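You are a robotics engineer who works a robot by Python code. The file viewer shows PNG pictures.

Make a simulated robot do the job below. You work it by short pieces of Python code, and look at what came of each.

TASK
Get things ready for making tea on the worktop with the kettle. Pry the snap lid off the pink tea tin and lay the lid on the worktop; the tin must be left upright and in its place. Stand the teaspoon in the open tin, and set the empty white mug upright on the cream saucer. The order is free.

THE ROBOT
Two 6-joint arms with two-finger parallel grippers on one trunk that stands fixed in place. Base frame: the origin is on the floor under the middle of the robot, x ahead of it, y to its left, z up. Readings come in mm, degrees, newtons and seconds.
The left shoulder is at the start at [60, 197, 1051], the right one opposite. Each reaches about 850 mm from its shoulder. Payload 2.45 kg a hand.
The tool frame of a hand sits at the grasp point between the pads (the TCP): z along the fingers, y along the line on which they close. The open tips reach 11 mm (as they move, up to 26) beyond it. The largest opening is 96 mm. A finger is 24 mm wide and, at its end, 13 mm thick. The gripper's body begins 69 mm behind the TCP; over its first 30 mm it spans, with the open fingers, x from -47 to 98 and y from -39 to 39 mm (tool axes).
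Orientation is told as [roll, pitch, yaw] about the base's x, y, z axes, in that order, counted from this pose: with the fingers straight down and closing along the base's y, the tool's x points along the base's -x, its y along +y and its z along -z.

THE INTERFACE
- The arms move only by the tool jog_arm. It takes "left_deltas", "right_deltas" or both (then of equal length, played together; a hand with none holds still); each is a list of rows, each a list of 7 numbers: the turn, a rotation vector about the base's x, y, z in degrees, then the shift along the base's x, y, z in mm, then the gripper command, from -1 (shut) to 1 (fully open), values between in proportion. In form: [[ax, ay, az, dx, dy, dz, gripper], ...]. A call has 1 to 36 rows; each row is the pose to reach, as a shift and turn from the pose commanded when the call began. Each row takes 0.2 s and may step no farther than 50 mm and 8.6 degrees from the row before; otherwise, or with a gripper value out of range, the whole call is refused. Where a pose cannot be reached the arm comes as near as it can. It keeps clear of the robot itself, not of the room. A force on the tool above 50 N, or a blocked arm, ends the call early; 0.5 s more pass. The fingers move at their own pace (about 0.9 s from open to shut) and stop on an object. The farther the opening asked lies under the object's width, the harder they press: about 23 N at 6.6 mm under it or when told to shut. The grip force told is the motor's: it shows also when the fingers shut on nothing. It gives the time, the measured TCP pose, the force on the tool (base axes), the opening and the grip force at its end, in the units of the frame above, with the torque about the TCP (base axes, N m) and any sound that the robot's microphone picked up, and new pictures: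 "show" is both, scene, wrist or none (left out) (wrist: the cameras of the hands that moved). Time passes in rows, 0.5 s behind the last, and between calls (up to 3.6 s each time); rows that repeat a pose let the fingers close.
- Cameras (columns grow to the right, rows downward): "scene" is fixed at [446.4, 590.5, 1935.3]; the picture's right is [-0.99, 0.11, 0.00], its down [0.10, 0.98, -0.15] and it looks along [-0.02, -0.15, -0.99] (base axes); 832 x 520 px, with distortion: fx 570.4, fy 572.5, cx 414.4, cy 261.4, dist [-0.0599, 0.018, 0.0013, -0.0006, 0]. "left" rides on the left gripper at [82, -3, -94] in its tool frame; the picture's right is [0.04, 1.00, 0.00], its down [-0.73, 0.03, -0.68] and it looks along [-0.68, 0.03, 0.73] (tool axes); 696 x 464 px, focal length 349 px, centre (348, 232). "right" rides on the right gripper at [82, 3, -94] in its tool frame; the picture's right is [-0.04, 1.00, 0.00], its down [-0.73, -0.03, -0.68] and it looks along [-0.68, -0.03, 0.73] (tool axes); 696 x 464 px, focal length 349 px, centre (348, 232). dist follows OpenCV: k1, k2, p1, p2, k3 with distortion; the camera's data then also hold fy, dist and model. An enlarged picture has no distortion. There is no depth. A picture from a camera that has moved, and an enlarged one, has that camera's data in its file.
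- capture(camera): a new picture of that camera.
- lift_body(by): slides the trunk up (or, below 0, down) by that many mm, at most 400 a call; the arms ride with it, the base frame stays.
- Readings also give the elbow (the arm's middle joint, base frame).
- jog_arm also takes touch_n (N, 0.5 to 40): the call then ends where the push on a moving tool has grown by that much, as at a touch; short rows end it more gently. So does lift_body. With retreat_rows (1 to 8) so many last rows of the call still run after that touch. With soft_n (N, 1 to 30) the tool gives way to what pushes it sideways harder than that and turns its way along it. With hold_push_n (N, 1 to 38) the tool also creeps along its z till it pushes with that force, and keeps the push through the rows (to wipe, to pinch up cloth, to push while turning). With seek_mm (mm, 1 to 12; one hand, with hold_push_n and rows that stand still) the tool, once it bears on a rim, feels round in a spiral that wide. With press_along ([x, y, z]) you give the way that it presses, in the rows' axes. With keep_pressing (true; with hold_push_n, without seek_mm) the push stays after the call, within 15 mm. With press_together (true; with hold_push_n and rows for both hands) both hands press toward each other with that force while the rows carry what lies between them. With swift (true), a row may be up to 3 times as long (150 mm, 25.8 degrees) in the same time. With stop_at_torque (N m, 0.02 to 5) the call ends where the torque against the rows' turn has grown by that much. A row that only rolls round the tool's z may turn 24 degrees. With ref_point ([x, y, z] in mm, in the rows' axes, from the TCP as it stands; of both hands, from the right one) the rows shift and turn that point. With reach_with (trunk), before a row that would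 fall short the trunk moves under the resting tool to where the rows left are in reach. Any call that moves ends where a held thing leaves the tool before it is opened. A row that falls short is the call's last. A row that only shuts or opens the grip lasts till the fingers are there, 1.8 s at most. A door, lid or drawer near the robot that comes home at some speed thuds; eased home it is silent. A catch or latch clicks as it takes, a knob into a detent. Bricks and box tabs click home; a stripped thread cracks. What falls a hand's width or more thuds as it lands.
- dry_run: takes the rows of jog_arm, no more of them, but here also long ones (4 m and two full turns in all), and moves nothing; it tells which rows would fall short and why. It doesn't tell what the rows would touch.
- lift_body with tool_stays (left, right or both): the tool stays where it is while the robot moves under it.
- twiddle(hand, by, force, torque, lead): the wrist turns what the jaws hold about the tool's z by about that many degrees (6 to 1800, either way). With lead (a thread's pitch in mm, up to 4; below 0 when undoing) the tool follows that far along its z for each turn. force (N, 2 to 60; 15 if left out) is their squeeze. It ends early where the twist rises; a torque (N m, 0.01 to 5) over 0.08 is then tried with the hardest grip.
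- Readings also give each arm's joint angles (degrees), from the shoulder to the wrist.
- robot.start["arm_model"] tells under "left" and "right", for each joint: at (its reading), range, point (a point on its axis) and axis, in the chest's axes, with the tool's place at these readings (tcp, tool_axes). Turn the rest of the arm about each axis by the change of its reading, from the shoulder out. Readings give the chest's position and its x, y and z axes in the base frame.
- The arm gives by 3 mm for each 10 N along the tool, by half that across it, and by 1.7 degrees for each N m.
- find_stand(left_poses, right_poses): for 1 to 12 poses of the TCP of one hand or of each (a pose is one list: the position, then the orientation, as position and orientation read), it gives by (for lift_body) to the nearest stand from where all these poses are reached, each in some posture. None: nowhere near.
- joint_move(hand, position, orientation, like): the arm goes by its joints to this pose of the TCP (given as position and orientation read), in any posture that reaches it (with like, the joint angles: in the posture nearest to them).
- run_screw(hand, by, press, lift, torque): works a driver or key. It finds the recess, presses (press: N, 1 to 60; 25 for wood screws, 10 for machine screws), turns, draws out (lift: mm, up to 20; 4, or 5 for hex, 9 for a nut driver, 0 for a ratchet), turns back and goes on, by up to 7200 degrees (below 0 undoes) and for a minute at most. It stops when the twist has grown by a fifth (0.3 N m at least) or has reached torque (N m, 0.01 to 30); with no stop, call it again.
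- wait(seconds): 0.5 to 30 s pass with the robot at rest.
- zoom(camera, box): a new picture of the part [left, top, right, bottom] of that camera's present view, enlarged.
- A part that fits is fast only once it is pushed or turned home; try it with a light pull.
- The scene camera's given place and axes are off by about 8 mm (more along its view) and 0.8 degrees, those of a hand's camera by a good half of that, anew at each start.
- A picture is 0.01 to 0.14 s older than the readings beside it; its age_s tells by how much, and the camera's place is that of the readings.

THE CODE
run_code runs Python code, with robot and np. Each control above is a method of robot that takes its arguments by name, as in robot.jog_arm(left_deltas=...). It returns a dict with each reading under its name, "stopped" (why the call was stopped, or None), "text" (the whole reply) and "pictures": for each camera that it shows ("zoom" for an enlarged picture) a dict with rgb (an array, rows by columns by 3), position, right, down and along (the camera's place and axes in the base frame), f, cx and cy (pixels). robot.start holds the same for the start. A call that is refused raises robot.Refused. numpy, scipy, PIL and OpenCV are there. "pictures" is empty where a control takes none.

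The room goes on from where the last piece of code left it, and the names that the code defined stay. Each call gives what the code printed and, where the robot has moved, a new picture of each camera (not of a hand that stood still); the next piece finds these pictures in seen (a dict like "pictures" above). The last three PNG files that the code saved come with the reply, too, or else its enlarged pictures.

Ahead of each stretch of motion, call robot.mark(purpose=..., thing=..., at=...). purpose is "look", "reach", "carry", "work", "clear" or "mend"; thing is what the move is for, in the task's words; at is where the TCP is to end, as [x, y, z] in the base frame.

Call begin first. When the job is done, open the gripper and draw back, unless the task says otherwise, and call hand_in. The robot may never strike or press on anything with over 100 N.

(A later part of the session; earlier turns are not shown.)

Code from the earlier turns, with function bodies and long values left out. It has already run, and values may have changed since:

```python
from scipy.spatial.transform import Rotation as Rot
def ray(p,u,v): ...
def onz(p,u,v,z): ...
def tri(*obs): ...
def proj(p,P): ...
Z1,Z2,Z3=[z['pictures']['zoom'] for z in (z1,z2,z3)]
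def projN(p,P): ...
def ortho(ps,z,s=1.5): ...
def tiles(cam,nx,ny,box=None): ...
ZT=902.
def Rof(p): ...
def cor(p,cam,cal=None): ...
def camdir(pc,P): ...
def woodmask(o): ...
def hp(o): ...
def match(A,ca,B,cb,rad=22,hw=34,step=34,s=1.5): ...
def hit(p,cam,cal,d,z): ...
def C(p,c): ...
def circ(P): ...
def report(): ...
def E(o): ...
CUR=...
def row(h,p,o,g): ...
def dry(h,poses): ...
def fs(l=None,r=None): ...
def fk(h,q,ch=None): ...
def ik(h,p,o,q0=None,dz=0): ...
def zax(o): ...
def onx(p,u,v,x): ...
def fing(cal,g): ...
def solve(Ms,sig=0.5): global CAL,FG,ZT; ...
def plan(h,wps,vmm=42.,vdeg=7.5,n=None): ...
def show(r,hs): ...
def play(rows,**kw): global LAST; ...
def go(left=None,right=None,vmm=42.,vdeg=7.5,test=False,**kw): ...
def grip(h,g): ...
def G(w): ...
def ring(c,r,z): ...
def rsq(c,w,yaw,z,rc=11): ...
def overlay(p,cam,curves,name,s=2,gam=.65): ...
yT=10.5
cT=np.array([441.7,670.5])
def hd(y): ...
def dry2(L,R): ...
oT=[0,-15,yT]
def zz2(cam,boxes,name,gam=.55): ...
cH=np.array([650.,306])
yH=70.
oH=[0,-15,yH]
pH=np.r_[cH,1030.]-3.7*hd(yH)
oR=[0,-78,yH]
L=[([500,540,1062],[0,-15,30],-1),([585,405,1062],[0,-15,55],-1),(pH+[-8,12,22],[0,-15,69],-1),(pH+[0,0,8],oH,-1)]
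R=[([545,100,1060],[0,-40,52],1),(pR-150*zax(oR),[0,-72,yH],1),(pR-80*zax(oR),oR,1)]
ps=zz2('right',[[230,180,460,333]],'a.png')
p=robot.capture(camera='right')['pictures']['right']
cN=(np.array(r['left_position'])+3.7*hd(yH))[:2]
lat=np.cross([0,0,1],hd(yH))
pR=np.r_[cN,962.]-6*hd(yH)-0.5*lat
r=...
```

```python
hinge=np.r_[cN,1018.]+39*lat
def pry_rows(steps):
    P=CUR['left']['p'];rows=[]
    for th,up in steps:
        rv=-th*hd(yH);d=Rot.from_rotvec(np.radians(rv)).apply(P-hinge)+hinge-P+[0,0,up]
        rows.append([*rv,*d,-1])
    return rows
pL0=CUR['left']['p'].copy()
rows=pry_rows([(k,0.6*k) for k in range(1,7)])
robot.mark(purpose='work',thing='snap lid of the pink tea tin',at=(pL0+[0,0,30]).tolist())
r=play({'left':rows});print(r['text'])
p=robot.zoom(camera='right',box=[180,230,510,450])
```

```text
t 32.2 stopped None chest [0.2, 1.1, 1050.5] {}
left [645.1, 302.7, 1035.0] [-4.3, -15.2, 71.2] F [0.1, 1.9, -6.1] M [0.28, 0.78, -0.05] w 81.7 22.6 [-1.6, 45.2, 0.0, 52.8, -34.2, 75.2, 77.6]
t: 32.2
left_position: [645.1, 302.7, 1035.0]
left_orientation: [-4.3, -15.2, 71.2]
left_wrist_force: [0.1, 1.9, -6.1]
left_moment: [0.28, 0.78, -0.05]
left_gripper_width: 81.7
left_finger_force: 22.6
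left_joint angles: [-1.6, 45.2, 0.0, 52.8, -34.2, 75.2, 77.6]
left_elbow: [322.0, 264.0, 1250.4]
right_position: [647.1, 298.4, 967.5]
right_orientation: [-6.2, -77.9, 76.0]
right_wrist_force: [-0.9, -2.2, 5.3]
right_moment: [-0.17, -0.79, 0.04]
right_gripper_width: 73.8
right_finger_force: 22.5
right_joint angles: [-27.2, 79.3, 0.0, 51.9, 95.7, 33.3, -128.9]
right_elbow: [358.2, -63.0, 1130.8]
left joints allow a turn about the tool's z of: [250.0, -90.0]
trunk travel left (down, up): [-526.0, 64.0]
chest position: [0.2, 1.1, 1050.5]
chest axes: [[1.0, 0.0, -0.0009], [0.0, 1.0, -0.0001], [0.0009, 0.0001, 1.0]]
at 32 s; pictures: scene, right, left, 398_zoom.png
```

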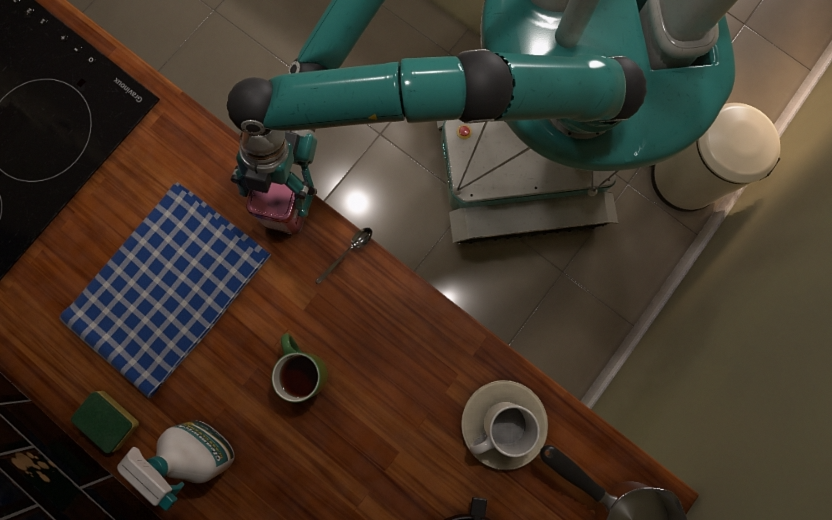

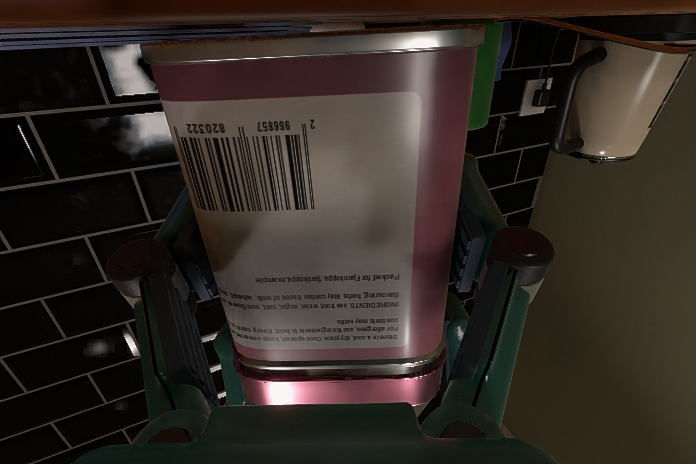

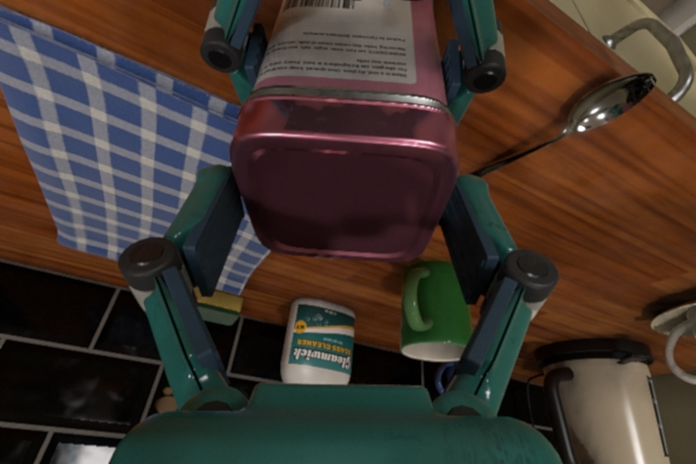

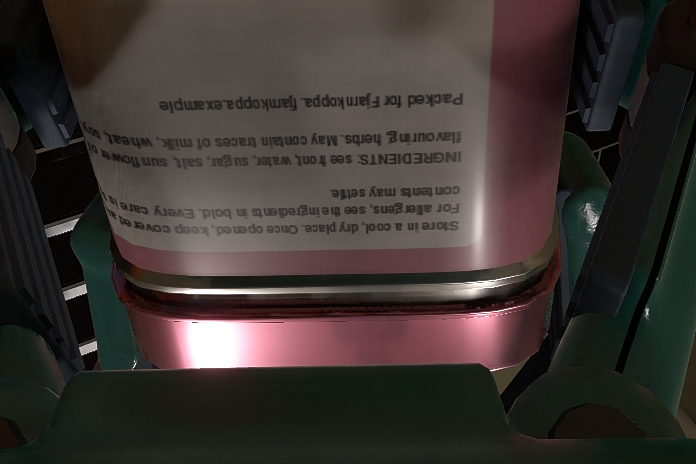

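```python
hinge=hinge+[0,0,3.6]
rows=pry_rows([(k/3,0.9*k) for k in range(1,7)])
r=play({'left':rows});print(r['text'])
p=robot.zoom(camera='right',box=[180,230,510,450])
```

```text
t 33.8 stopped None chest [0.1, 1.1, 1050.5] {'heard': 'pop'}
left [645.9, 303.0, 1045.7] [-8.1, -14.8, 72.1] F [-2.3, 1.1, -0.9] M [-0.01, 0.06, -0.02] w 81.9 23.0 [-1.4, 42.0, 0.0, 56.7, -33.2, 71.1, 78.4]
t: 33.8
left_position: [645.9, 303.0, 1045.7]
left_orientation: [-8.1, -14.8, 72.1]
left_wrist_force: [-2.3, 1.1, -0.9]
left_moment: [-0.01, 0.06, -0.02]
left_gripper_width: 81.9
left_finger_force: 23.0
left_joint angles: [-1.4, 42.0, 0.0, 56.7, -33.2, 71.1, 78.4]
left_elbow: [306.0, 271.0, 1264.0]
right_position: [645.9, 298.6, 964.9]
right_orientation: [1.8, -77.6, 67.9]
right_wrist_force: [2.5, -0.3, 1.5]
right_moment: [-0.02, 0.12, -0.01]
right_gripper_width: 73.8
right_finger_force: 22.7
right_joint angles: [-27.2, 79.4, 0.0, 51.9, 95.0, 33.3, -126.7]
right_elbow: [357.5, -62.9, 1129.1]
left joints allow a turn about the tool's z of: [250.0, -90.0]
trunk travel left (down, up): [-526.0, 64.0]
chest position: [0.1, 1.1, 1050.5]
chest axes: [[1.0, 0.0, -0.0008], [0.0, 1.0, -0.0001], [0.0008, 0.0001, 1.0]]
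heard: pop
at 34 s; pictures: scene, right, left, 401_zoom.png
```

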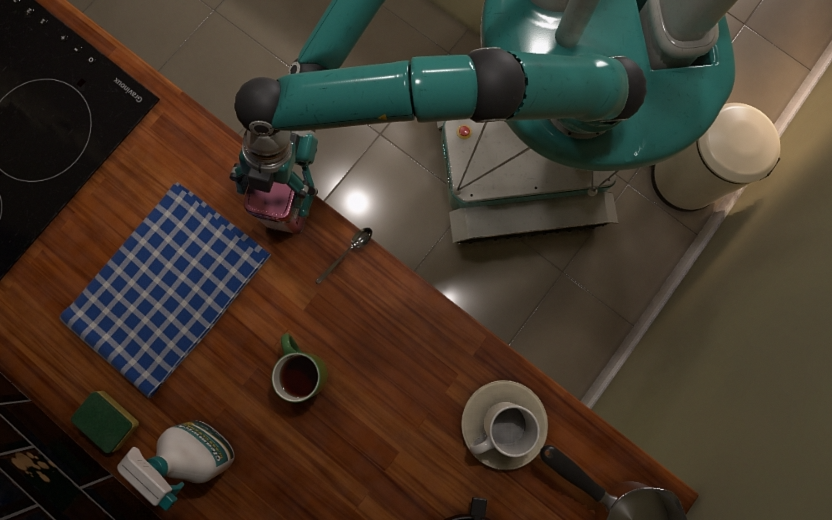

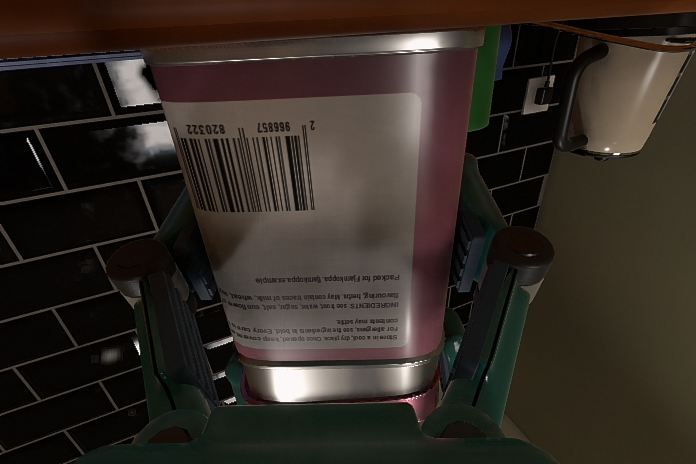

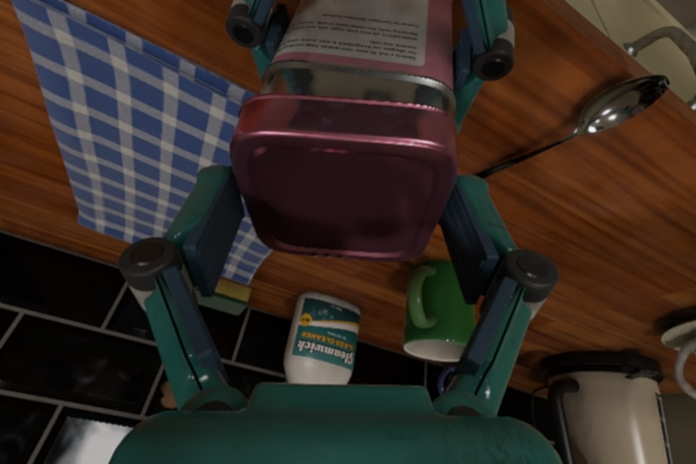

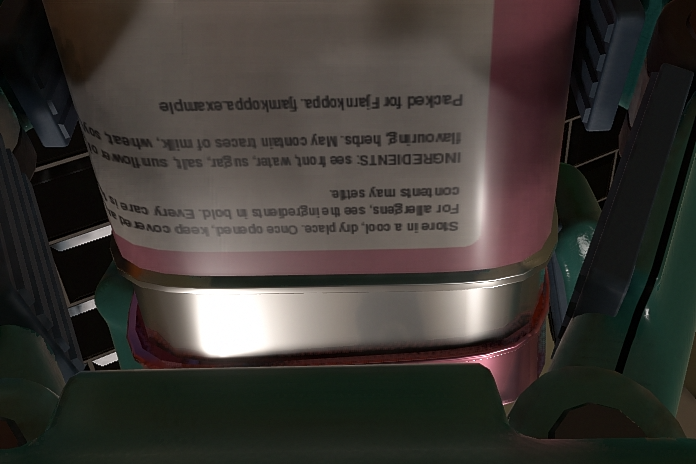

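```python
pLid=np.array([505,518,936.])
robot.mark(purpose='carry',thing='snap lid',at=pLid.tolist())
r=go(left=[([642,303,1068],[-4,-15,71],-1)],vmm=12)
ok=not r['stopped'] and abs(r['right_position'][2]-964.9)<2 and r['left_gripper_width']>78
if ok:
    r=go(left=[([585,385,1066],oH,-1),([530,478,1020],oH,-1),(pLid+[0,0,12],oH,-1)],vmm=38)
```

```text
4 rows: every row is in reach
t 35.0 stopped None chest [0.2, 1.0, 1050.5] {}
left [642.9, 303.8, 1068.0] [-3.8, -14.7, 71.0] F [0.7, 0.1, -0.4] M [0.01, 0.01, 0.01] w 81.9 22.9 [-2.6, 45.6, 0.0, 45.6, -33.3, 81.9, 74.3]
11 rows: every row is in reach
t 37.6 stopped None chest [0.1, 1.1, 1050.5] {}
left [504.5, 519.1, 946.4] [0.2, -15.0, 69.7] F [-0.2, 0.0, -0.1] M [0.01, 0.02, 0.03] w 81.9 23.2 [26.6, 30.0, 0.0, 82.4, -36.0, 51.9, 61.0]
at 38 s; pictures: scene, left
```

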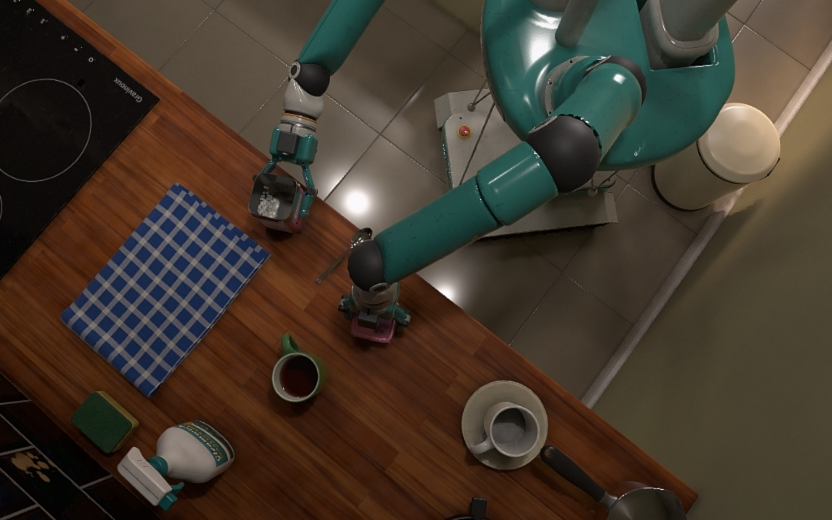

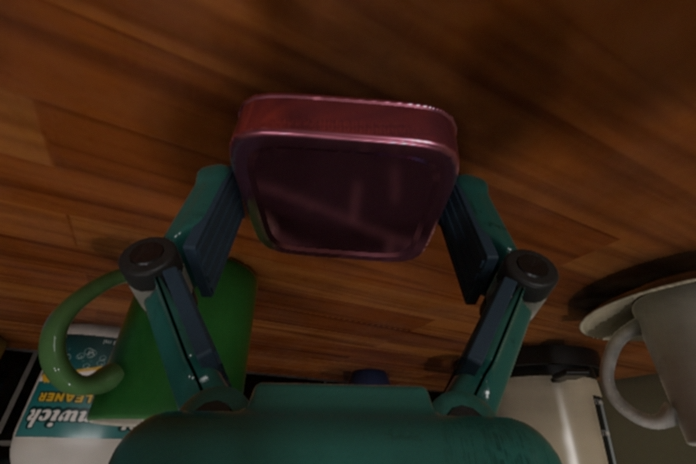

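```python
r=play({'left':[[0,0,0,0,0,-d,-1] for d in (4,7,9,10.5,12,13.5,15,16.5)]},touch_n=2.5)
Zo=zz2('scene',[[220,160,340,235]],'a.png')[0]
Zo2=zz2('scene',[[180,60,460,235]],'b.png')[0]
```

```text
t 39.5 stopped stopped in row 7 (left hand): the force on the tool changed by as much as was asked; the commanded pose now lies on the row's line, as far along as the tool got chest [0.1, 1.1, 1050.4] {}
left [504.9, 519.3, 936.9] [0.2, -15.0, 69.7] F [0.4, 0.4, -0.9] M [-0.02, 0.01, 0.0] w 81.9 23.1 [26.9, 30.8, 0.0, 82.8, -36.5, 50.7, 61.7]
at 39 s; pictures: scene, left, a.png, b.png
```

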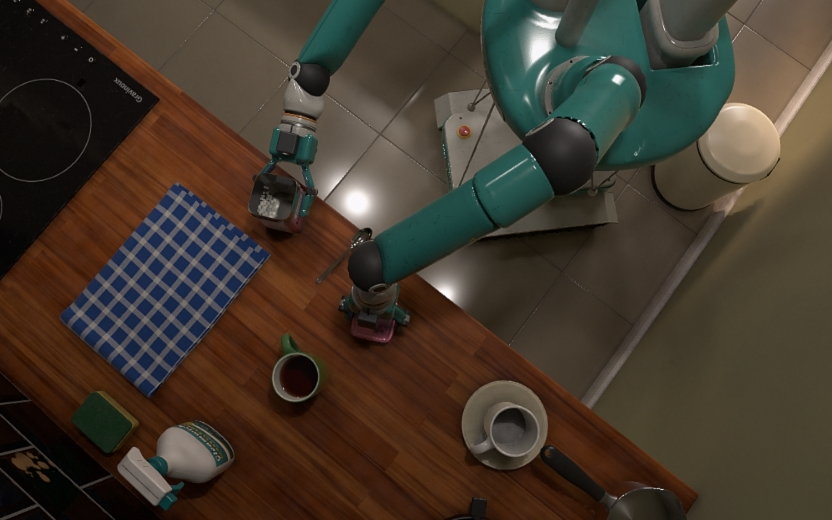

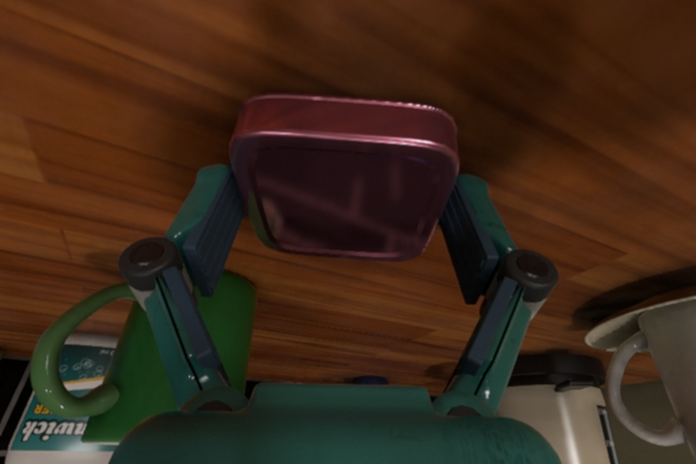

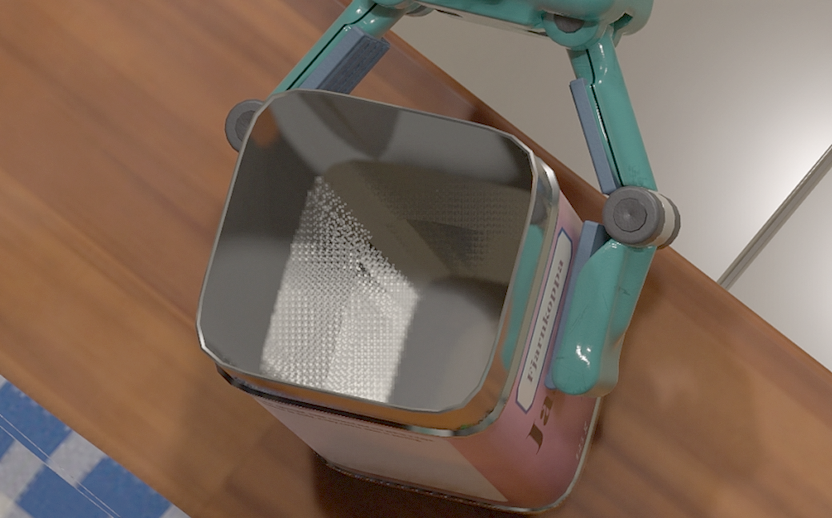

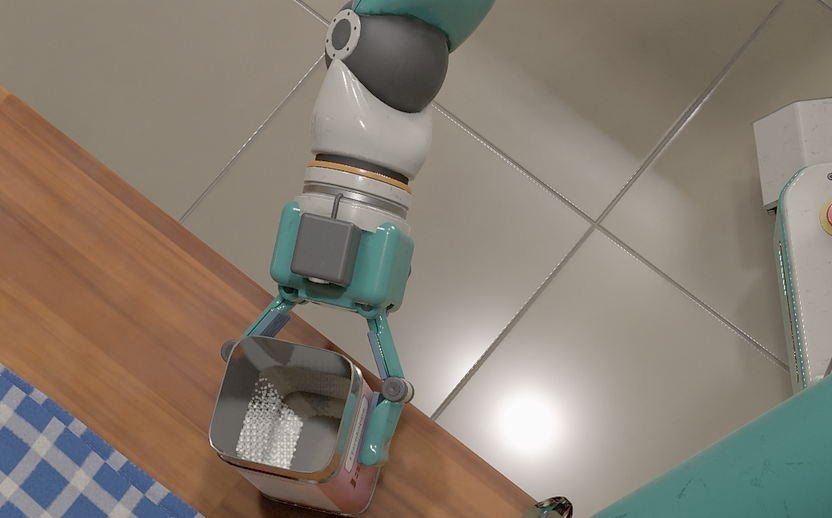

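```python
zo=C(Zo,'s');e=np.array([onz(zo,u,v,1023) for u,v in [(400,107),(516,280),(335,396),(220,220)]]);print(e.round(1))
cN2=((e[0]+e[2])/2@hd(yH))*hd(yH)+((e[1]+e[3])/2@lat)*lat;print(cN2,cN)
robot.mark(purpose='clear',thing='snap lid and pink tea tin',at=[505,519,990])
r=play({'left':[[0,0,0,0,0,0,1]],'right':[[0,0,0,0,0,0,1]]})
pG=np.r_[cN,1008.]-1*hd(yH)
if r['left_gripper_width']>93 and r['right_gripper_width']>93:
    robot.mark(purpose='reach',thing='open pink tea tin',at=pG.tolist())
    r=go(left=[([507,508,990],oH,1),([570,405,1064],oH,1),(pG-50*zax(oH),oH,1)],right=[(pR-100*zax(oR),oR,1),(pR-190*zax(oR),[0,-72,yH],1)])
```

```text
[[ 636.7  270.2 1023. ]
 [ 612.5  317.  1023. ]
 [ 658.2  340.5 1023. ]
 [ 682.3  293.4 1023. ]]
[647.46274921 305.35090182   0.        ] [647.86547453 304.5768627 ]
t 40.2 stopped None chest [0.1, 1.1, 1050.5] {}
left [504.6, 519.4, 936.4] [0.3, -15.0, 69.7] F [0.6, 0.5, 0.5] M [0.02, 0.01, 0.0] w 96.2 0.1 [26.9, 30.9, 0.0, 82.8, -36.6, 50.7, 61.7]
right [644.7, 298.8, 965.4] [1.1, -77.6, 68.8] F [-0.6, 0.3, 0.5] M [-0.02, -0.01, 0.0] w 96.0 0.0 [-27.2, 79.5, 0.0, 52.0, 95.2, 33.3, -127.1]
11 rows: every row is in reach
t 42.8 stopped None chest [0.1, 1.1, 1050.5] {}
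left [642.2, 291.1, 1057.3] [-0.1, -15.1, 70.5] F [-0.1, 0.3, -0.4] M [-0.04, -0.02, 0.03] w 96.2 0.1 [-4.0, 49.7, 0.0, 41.0, -34.5, 86.5, 74.7]
right [581.1, 125.6, 1003.7] [0.1, -71.5, 69.7] F [0.5, 0.2, 0.1] M [-0.03, -0.01, 0.0] w 96.0 0.2 [-15.7, 48.4, 0.0, 96.9, 97.1, 38.1, -143.4]
at 43 s; pictures: scene, right, left
```

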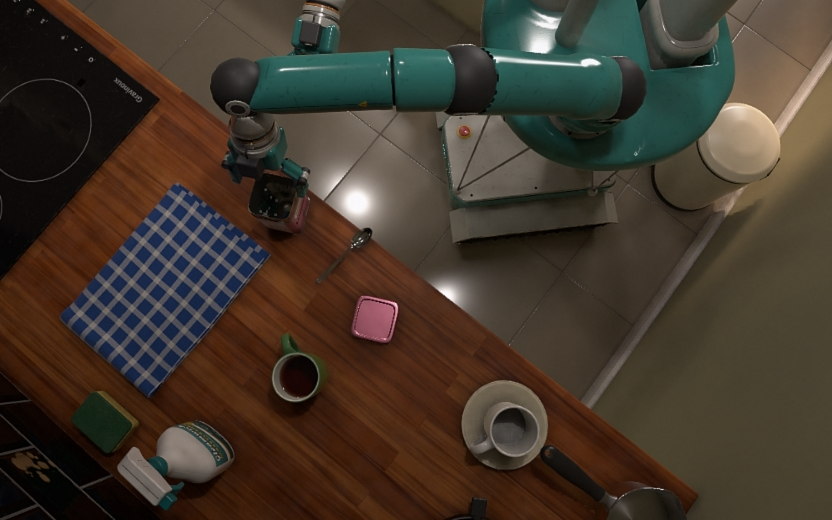

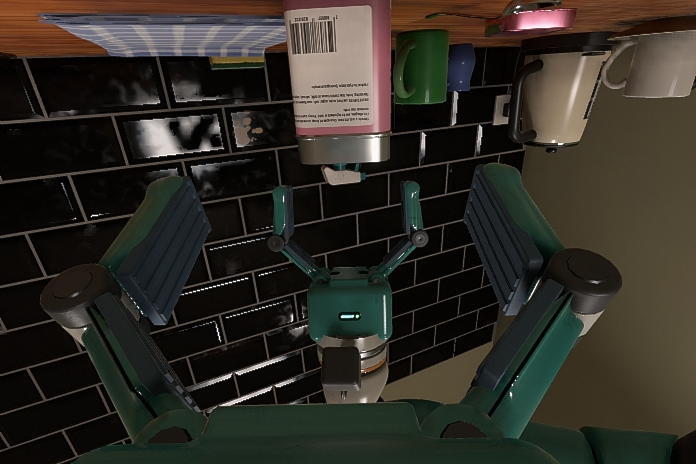

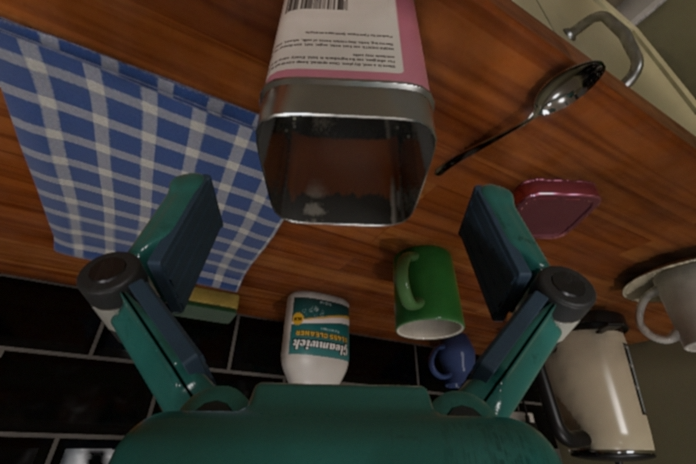

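```python
overlay(seen['left'],'left',[rsq(cN,72,yH,1023,13)],'ov1.png')
ZspL=zz2('left',[[420,50,620,183]],'a.png')[0]
ZspR=zz2('right',[[415,0,575,107]],'b.png')[0]
r=go(left=[(pG,oH,1)],vmm=25)
if not r['stopped']: r=grip('left',-1)
```

```text
5 rows: every row is in reach
t 44.3 stopped None chest [0.3, 1.0, 1050.5] {}
left [648.3, 302.4, 1007.2] [-0.1, -15.0, 70.4] F [-0.6, -0.2, -0.7] M [0.0, -0.01, -0.02] w 96.2 0.0 [-1.1, 50.5, 0.0, 47.8, -34.9, 78.7, 76.6]
t 45.4 stopped None chest [0.1, 0.9, 1050.5] {}
left [648.7, 302.8, 1008.0] [-0.1, -15.0, 70.4] F [0.7, 0.3, 0.6] M [-0.05, 0.01, -0.01] w 73.7 22.9 [-1.1, 50.5, 0.0, 47.5, -34.9, 78.9, 76.5]
at 45 s; pictures: scene, left, ov1.png, a.png, b.png
```

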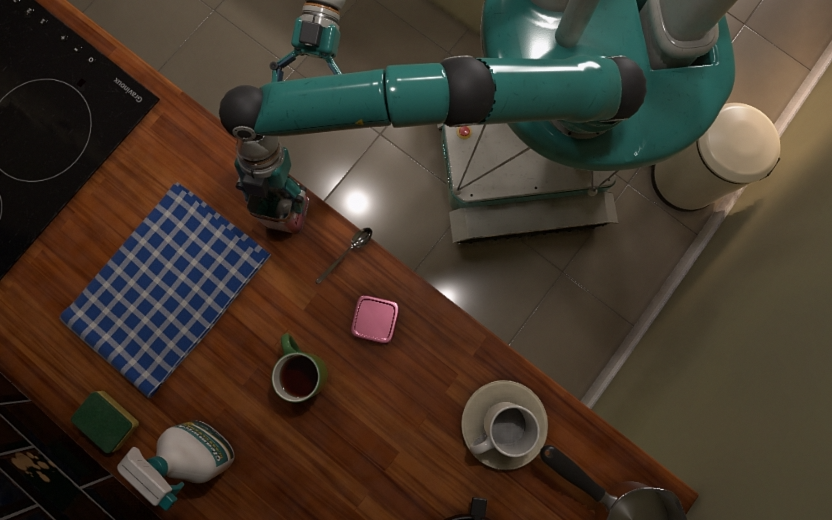

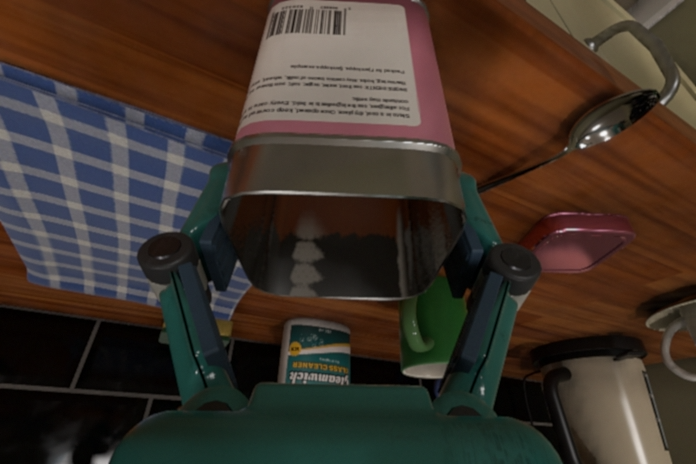

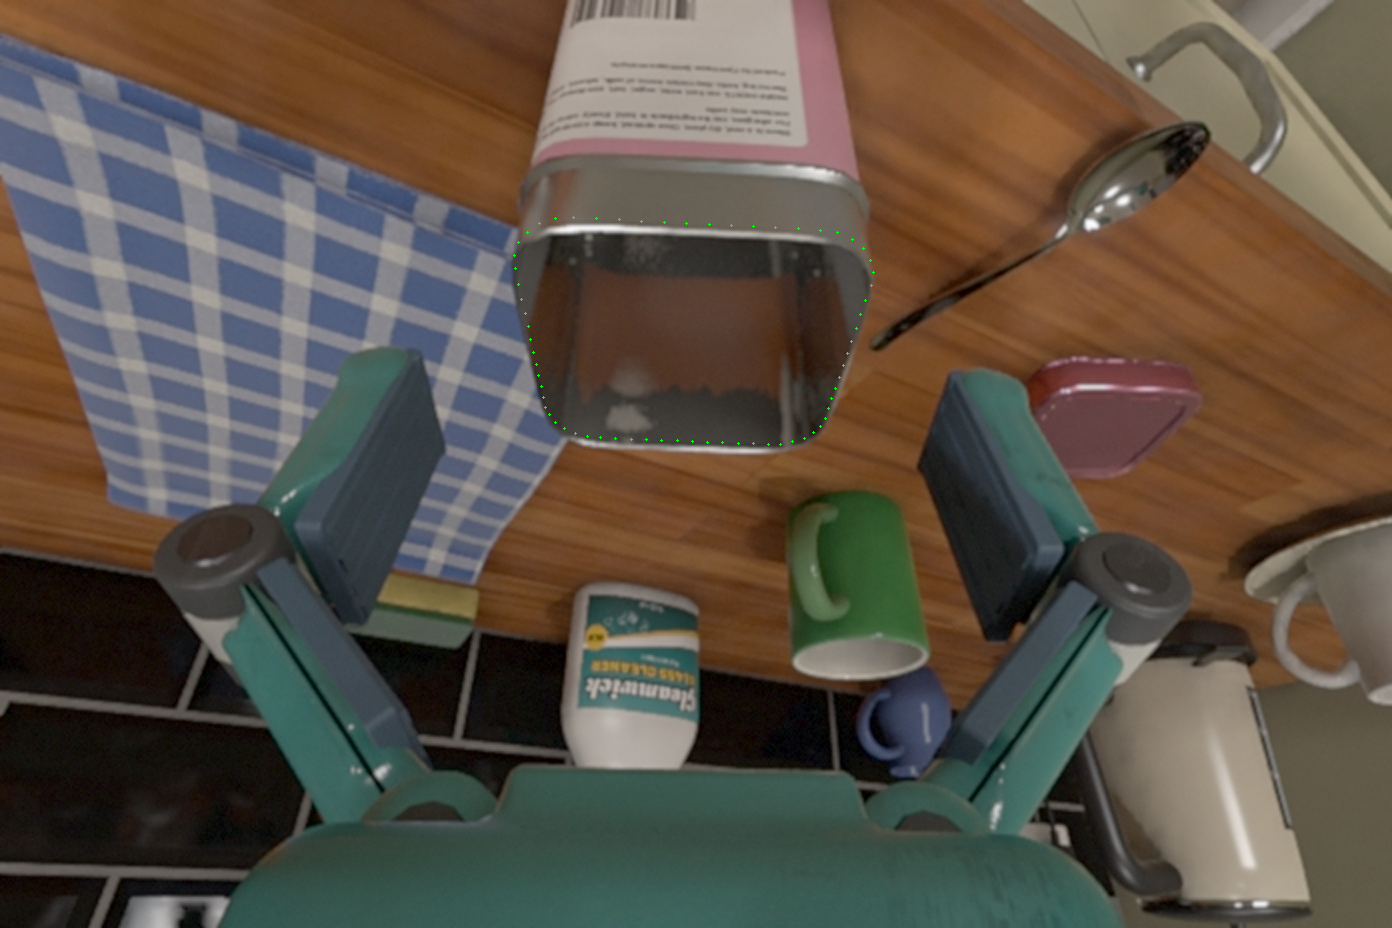

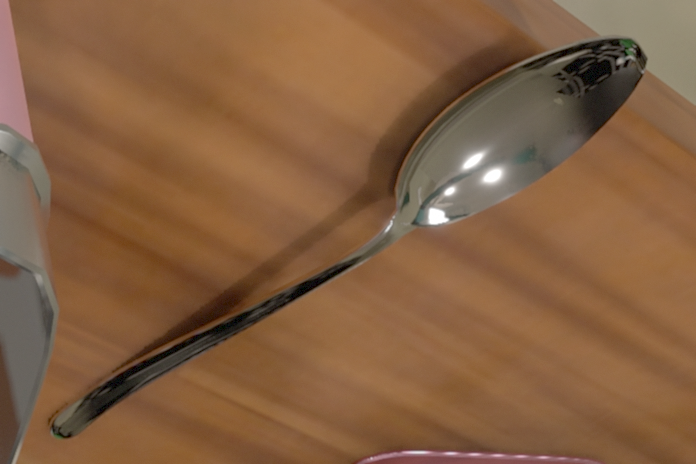

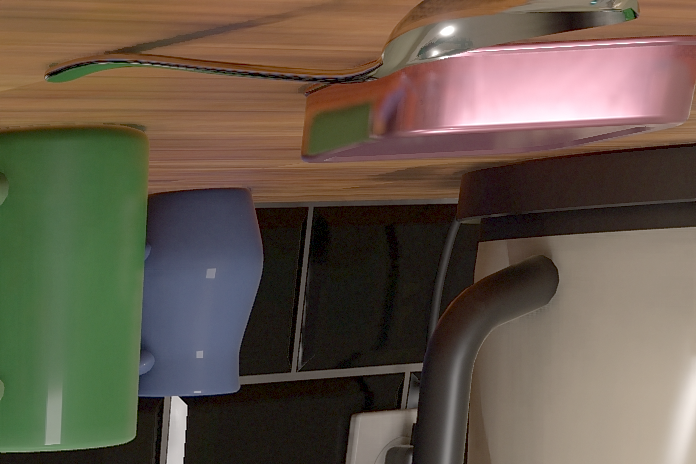

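```python
pB=np.r_[cT,1008.]-2*hd(yT)
robot.mark(purpose='carry',thing='open pink tea tin',at=pB.tolist())
r=go(left=[([640,315,1036],[0,-15,69],-1),([540,480,1054],[0,-15,42],-1),(pB+[12,-30,32],[0,-15,13],-1),(pB+[0,0,8],oT,-1)],vmm=38)
if not r['stopped']:
    err=pB-np.array(r['left_position']);print(err)
    r=play({'left':[[0,0,0,.6*err[0],.6*err[1],-d,-1] for d in (3,5.5,7.5,9,10.5,12,13.5)]},touch_n=2.5)
```

```text
14 rows: every row is in reach
t 48.7 stopped None chest [-0.0, 1.0, 1050.5] {}
left [440.9, 668.7, 1014.0] [0.0, -15.0, 10.6] F [0.5, -0.9, -2.2] M [-0.01, 0.0, 0.02] w 73.7 22.5 [49.0, 33.1, 0.0, 50.9, -3.3, 69.2, -40.5]
[-1.16650982  1.43552895 -6.        ]
t 50.2 stopped stopped in row 5 (left hand): the force on the tool changed by as much as was asked; the commanded pose now lies on the row's line, as far along as the tool got chest [0.1, 1.1, 1050.4] {}
left [441.1, 670.0, 1008.6] [-0.1, -15.1, 10.6] F [-0.3, -0.4, -0.5] M [0.04, -0.06, 0.0] w 73.7 22.8 [49.4, 33.5, 0.0, 51.1, -3.1, 68.5, -40.9]
at 50 s; pictures: scene, left
```

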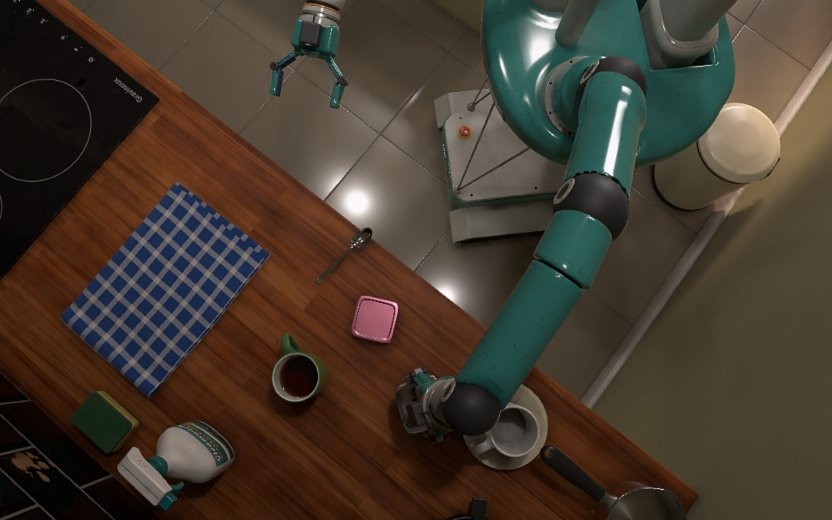

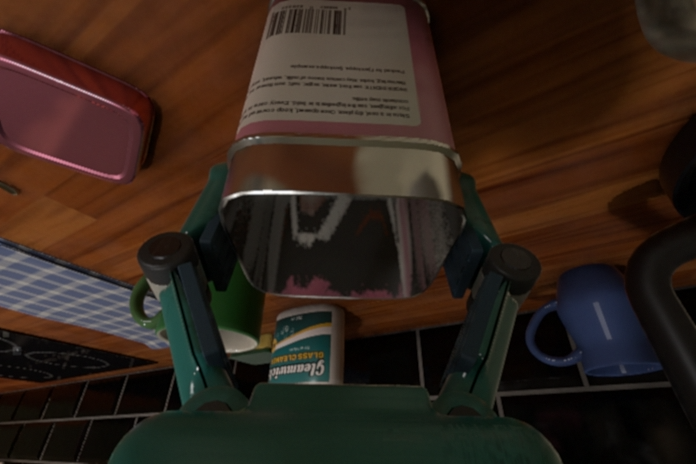

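```python
z3=C(Z3,'s');a=C(ZspL,'l');b=C(ZspR,'r')
end=tri((z3,252,423),(a,53,435),(b,46,79));neck=tri((z3,462,207),(a,404,220),(b,383,66));tip=tri((z3,562,104),(a,645,48),(b,639,12))
print(end,neck,tip)
print('L+S',tri((z3,252,423),(a,53,435)),tri((z3,462,207),(a,404,220)))
d=end[0]-neck[0];yS=np.degrees(np.arctan2(d[1],d[0]));print(yS,np.linalg.norm(end[0]-tip[0]))
nS=np.cross([0,0,1],hd(yS))
for u,v in [(53,435),(100,400),(150,366),(200,342),(260,312),(330,274),(375,246),(404,220)]:
    o,dd=ray(a,u,v);P=o+dd*((end[0]-o)@nS)/(dd@nS);print(round((end[0]-P)@hd(yS),1),round(P[2],1))
gS=end[0]-13*hd(yS)
q,_=ik('left',[gS[0],gS[1],937],[0,0,yS]);print(q,_)
for yw in (10.5,25,40,55,70,85,100.5):
    qq=q.copy();out=[]
    for t in np.linspace(0,1,13)[1:]:
        qq,e=ik('left',np.array([gS[0],gS[1],980])*(1-t)+t*np.array([441,670,1175]),[0,-80*t,yS*(1-t)+t*yw],qq);out.append(qq[4:].astype(int).tolist())
    print(yw,out[3::2],ik('left',[441,670,1040],[0,-80,yw],qq),ik('left',[441,670,1040],[0,-80,yw],[50,20,0,100,0,-40,0]))
```

```text
(array([606.8, 444. , 911.5]), [1.7, 1.2, 1.4]) (array([532.6, 385.4, 922. ]), [1.2, 1.1, 1.7]) (array([496.1, 356.6, 921.4]), [1.3, 1.7, 1.5])
L+S (array([606.1, 443.9, 912.9]), [1.1, 1.1]) (array([531.9, 385.3, 923.4]), [0.5, 0.5])
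38.30017643567717 141.3904522943469
-0.5 912.7
15.7 912.7
31.5 913.5
45.6 917.2
61.1 920.8
77.8 923.9
88.0 924.9
94.7 923.6
[ 19.  51.   0.  47. -19.  76.  23.] 0.0
10.5 [[-25, 44, 13], [-15, 26, -5], [36, 18, -61], [79, 32, -107], [91, 51, -119]] (array([  67.,   24.,    0.,   97.,  105.,   56., -144.]), 0.0) (array([ 67.,  24.,   0.,  97., -75., -56.,  36.]), 0.0)
25 [[-29, 44, 21], [-30, 27, 16], [-4, 9, -15], [99, 16, -122], [113, 35, -136]] (array([  62.,   20.,    0.,  108.,  130.,   49., -161.]), 0.0) (array([ 62.,  20.,   0., 108., -50., -49.,  19.]), 0.0)
40 [[-33, 46, 29], [-43, 30, 35], [-66, 14, 54], [-164, 9, 149], [-164, 20, 150]] (array([  44.,   16.,    0.,  114., -164.,   41.,  153.]), 51.4) (array([ 55.,  18.,   0., 115., -19., -47.,  -2.]), 0.0)
55 [[-36, 47, 36], [-53, 34, 50], [-81, 25, 76], [-121, 24, 114], [-152, 33, 143]] (array([  45.,   19.,    0.,  115., -164.,   52.,  157.]), 7.3) (array([ 46.,  19.,   0., 116.,  12., -52., -20.]), 0.0)
70 [[-39, 49, 43], [-58, 40, 62], [-84, 37, 86], [-108, 41, 109], [-127, 49, 125]] (array([  38.,   23.,    0.,  112., -143.,   61.,  148.]), 0.0) (array([ 38.,  23.,   0., 112.,  37., -61., -32.]), 0.0)
85 [[-41, 52, 50], [-61, 46, 71], [-83, 48, 92], [-100, 56, 108], [-113, 65, 118]] (array([  32.,   29.,    0.,  103., -124.,   71.,  139.]), 0.0) (array([ 32.,  29.,   0., 103.,  56., -71., -41.]), 0.0)
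100.5 [[-43, 54, 56], [-63, 53, 78], [-80, 59, 96], [-93, 69, 108], [-103, 80, 112]] (array([  29.,   36.,    0.,   88., -109.,   81.,  132.]), 0.0) (array([ 29.,  36.,   0.,  88.,  71., -81., -48.]), 0.0)
at 50 s; pictures: none, as the robot has not moved
```

```python
robot.mark(purpose='clear',thing='open pink tea tin',at=[435,667,1055])
r=grip('left',1)
gS=np.array([606.4,444,937.])-13*hd(yS);oSp=[0,0,yS]
robot.mark(purpose='reach',thing='teaspoon',at=gS.tolist())
r=go(left=[([436,669,1046],oT,1),([447,630,1068],[0,-14,14],1),([535,505,1035],[0,-6,30],G(55)),(gS+[-4,4,50],oSp,G(32)),(gS+[0,0,16],oSp,G(32))],vmm=38)
```

```text
t 51.0 stopped None chest [0.1, -0.8, 1049.7] {}
left [440.7, 671.5, 1007.6] [-0.1, -15.0, 10.6] F [0.1, -0.4, -0.8] M [0.0, 0.01, -0.02] w 96.0 0.0 [49.3, 33.7, 0.0, 50.8, -3.1, 68.7, -40.8]
13 rows: every row is in reach
t 54.0 stopped None chest [0.4, -0.8, 1049.7] {}
left [594.2, 434.8, 953.0] [0.1, 0.0, 38.4] F [-0.1, -0.2, 0.4] M [0.0, 0.04, -0.02] w 31.5 0.1 [18.6, 49.2, 0.0, 46.3, -19.4, 78.5, 22.7]
at 54 s; pictures: scene, left
```

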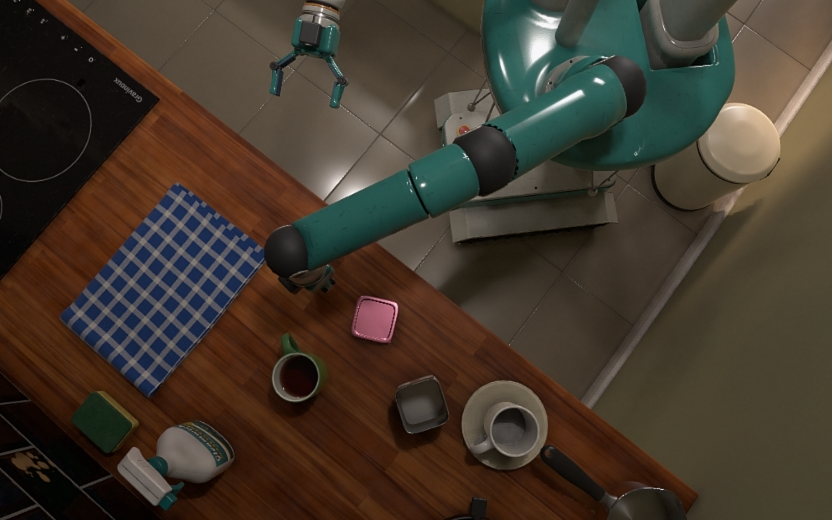

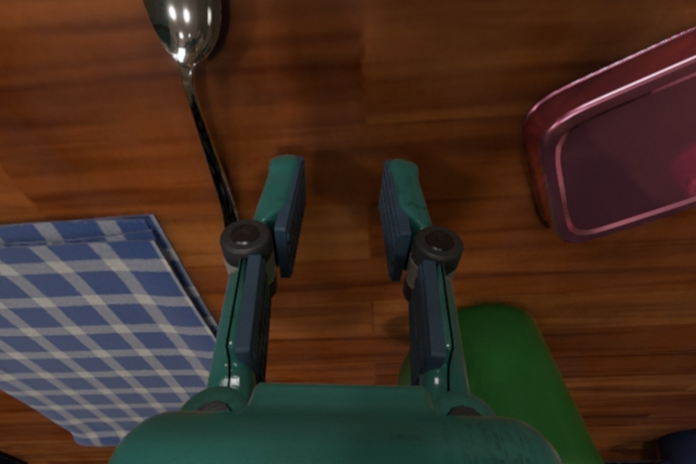

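```python
p=robot.capture(camera='left')['pictures']['left'];print(p['position'],p['age_s'],seen['left']['age_s'])
line=np.linspace(end[0],neck[0],20)
overlay(p,'left',[line,[[686,380,912]],rsq([506,523],75.5,70,928,13)],'ov1.png')
q=C(p,'l');print(onz(q,187,68,923),onz(q,231,222,913),onz(q,155,214,912))
zz2('scene',[[230,180,430,305]],'a.png')
pr=robot.capture(camera='right')['pictures']['right'];overlay(pr,'right',[line],'b.png')
```

```text
[ 532.9  381.1 1046.9] 0.046 0.046
[596.7188251  364.32207851 923.        ] [660.3569255  412.67094686 913.        ] [682.18882704 380.53241738 912.        ]
at 54 s; pictures: ov1.png, a.png, b.png
```

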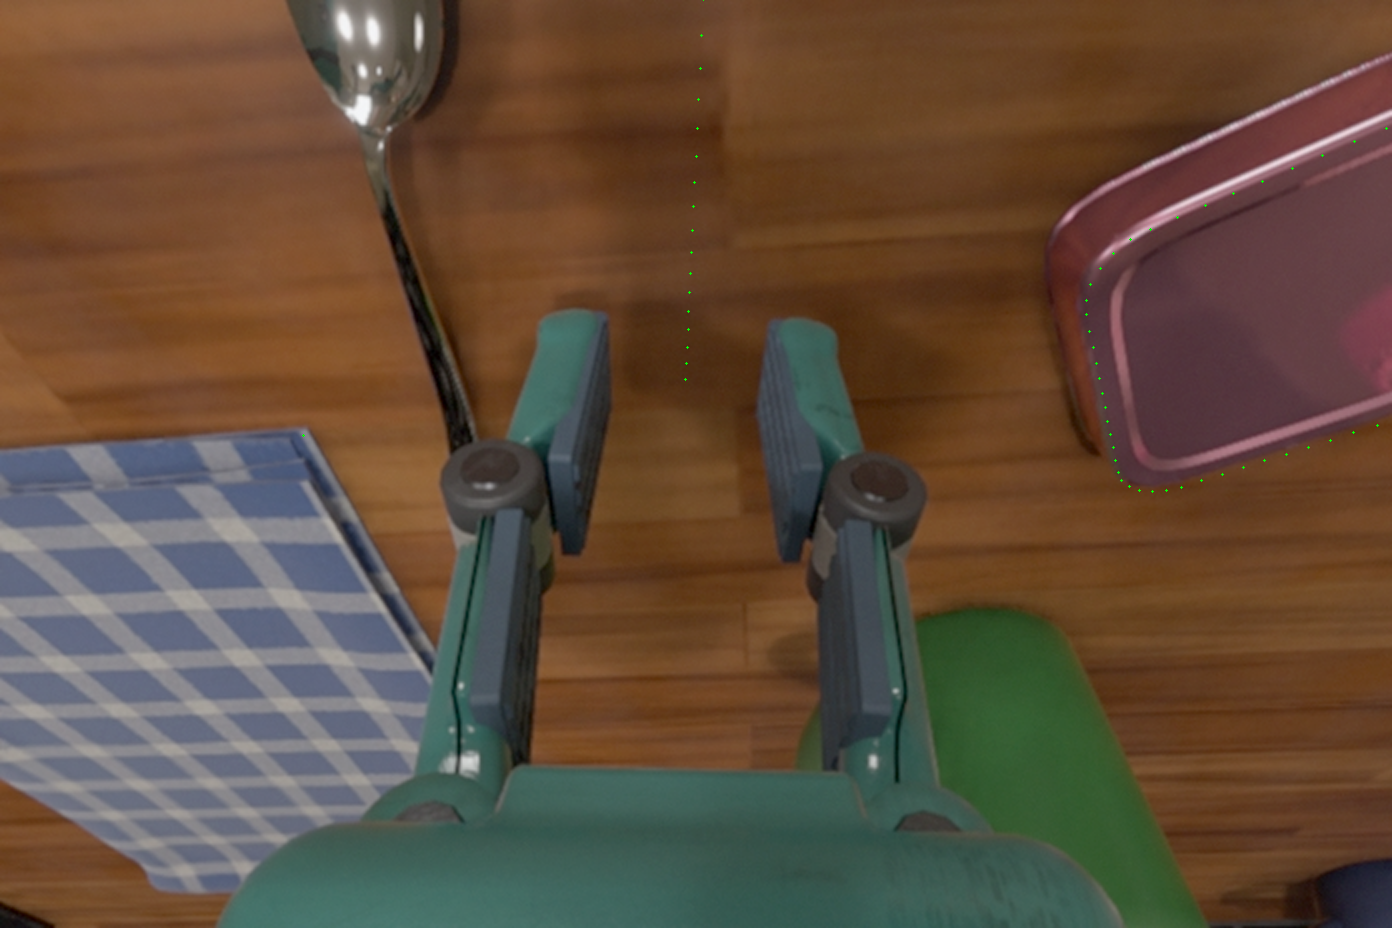

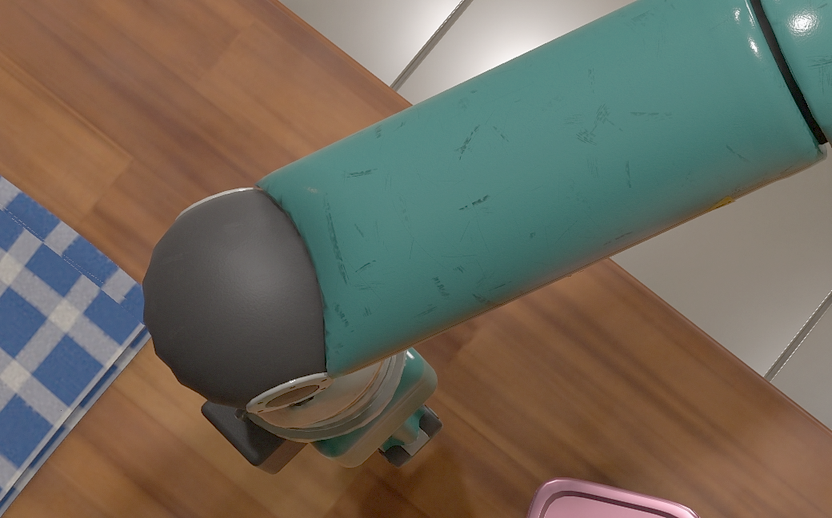

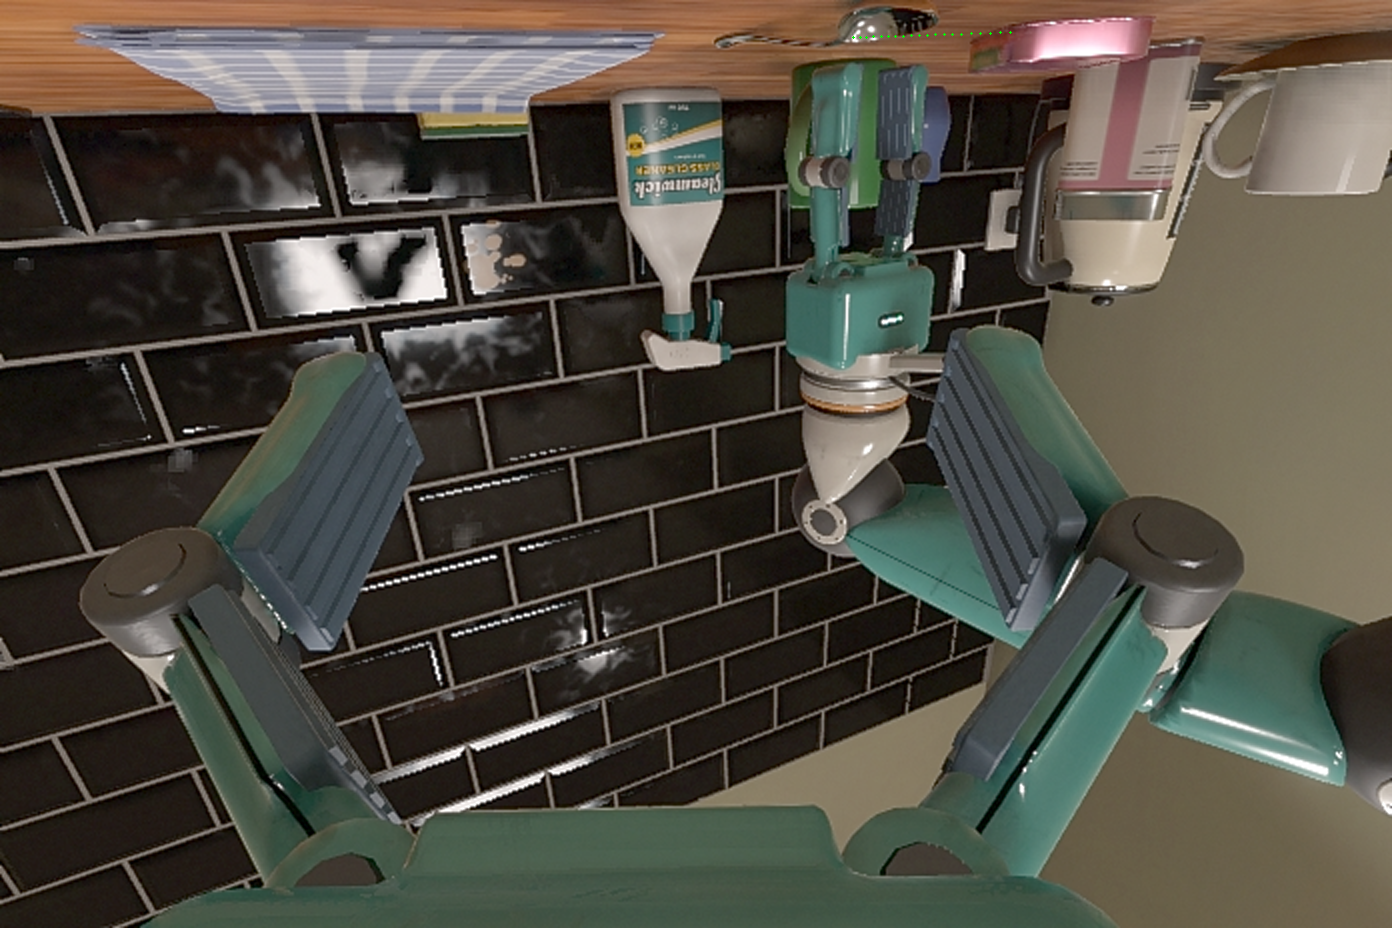

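```python
A=zz2('left',[[60,40,360,240]],'a.png')[0];B=zz2('right',[[345,0,480,90]],'b.png')[0]
e2=np.array([597,364.5,937])+94.5*hd(37.5);g2=e2-15*hd(37.5);print(e2,g2)
for pt in (-4,-6,-8,-10,-12):
    o=[0,pt,37.5];P=g2+[0,0,-25]-25.5*zax(o)+[0,0,1.5]
    print(pt,P.round(1),ik('left',P+[0,0,14],o),dry('left',[(P+[0,0,14],o),(P,o)])[:150])
```

```text
[671.97189066 422.02795504 937.        ] [660.07159055 412.89653361 937.        ]
-4 [658.7 411.8 938.9] (array([ 14.,  67.,   0.,  13., -21.,  89.,  21.]), 6.5) left hand would fall short: row 1, 2 (row 1: the arm is stretched; short by 16.0 mm and 1.0 degrees; the last pose is in reach with the trunk moved by
-6 [658.  411.3 938.9] (array([ 14.,  67.,   0.,  13., -22.,  89.,  21.]), 1.0) every row is in reach
-8 [657.3 410.7 938.8] (array([ 14.,  59.,   0.,  30., -23.,  79.,  25.]), 0.0) every row is in reach
-10 [656.6 410.2 938.6] (array([ 14.,  55.,   0.,  38., -24.,  73.,  27.]), 0.0) every row is in reach
-12 [655.9 409.7 938.4] (array([ 13.,  53.,   0.,  44., -26.,  68.,  29.]), 0.0) every row is in reach
at 54 s; pictures: scene, a.png, b.png
```

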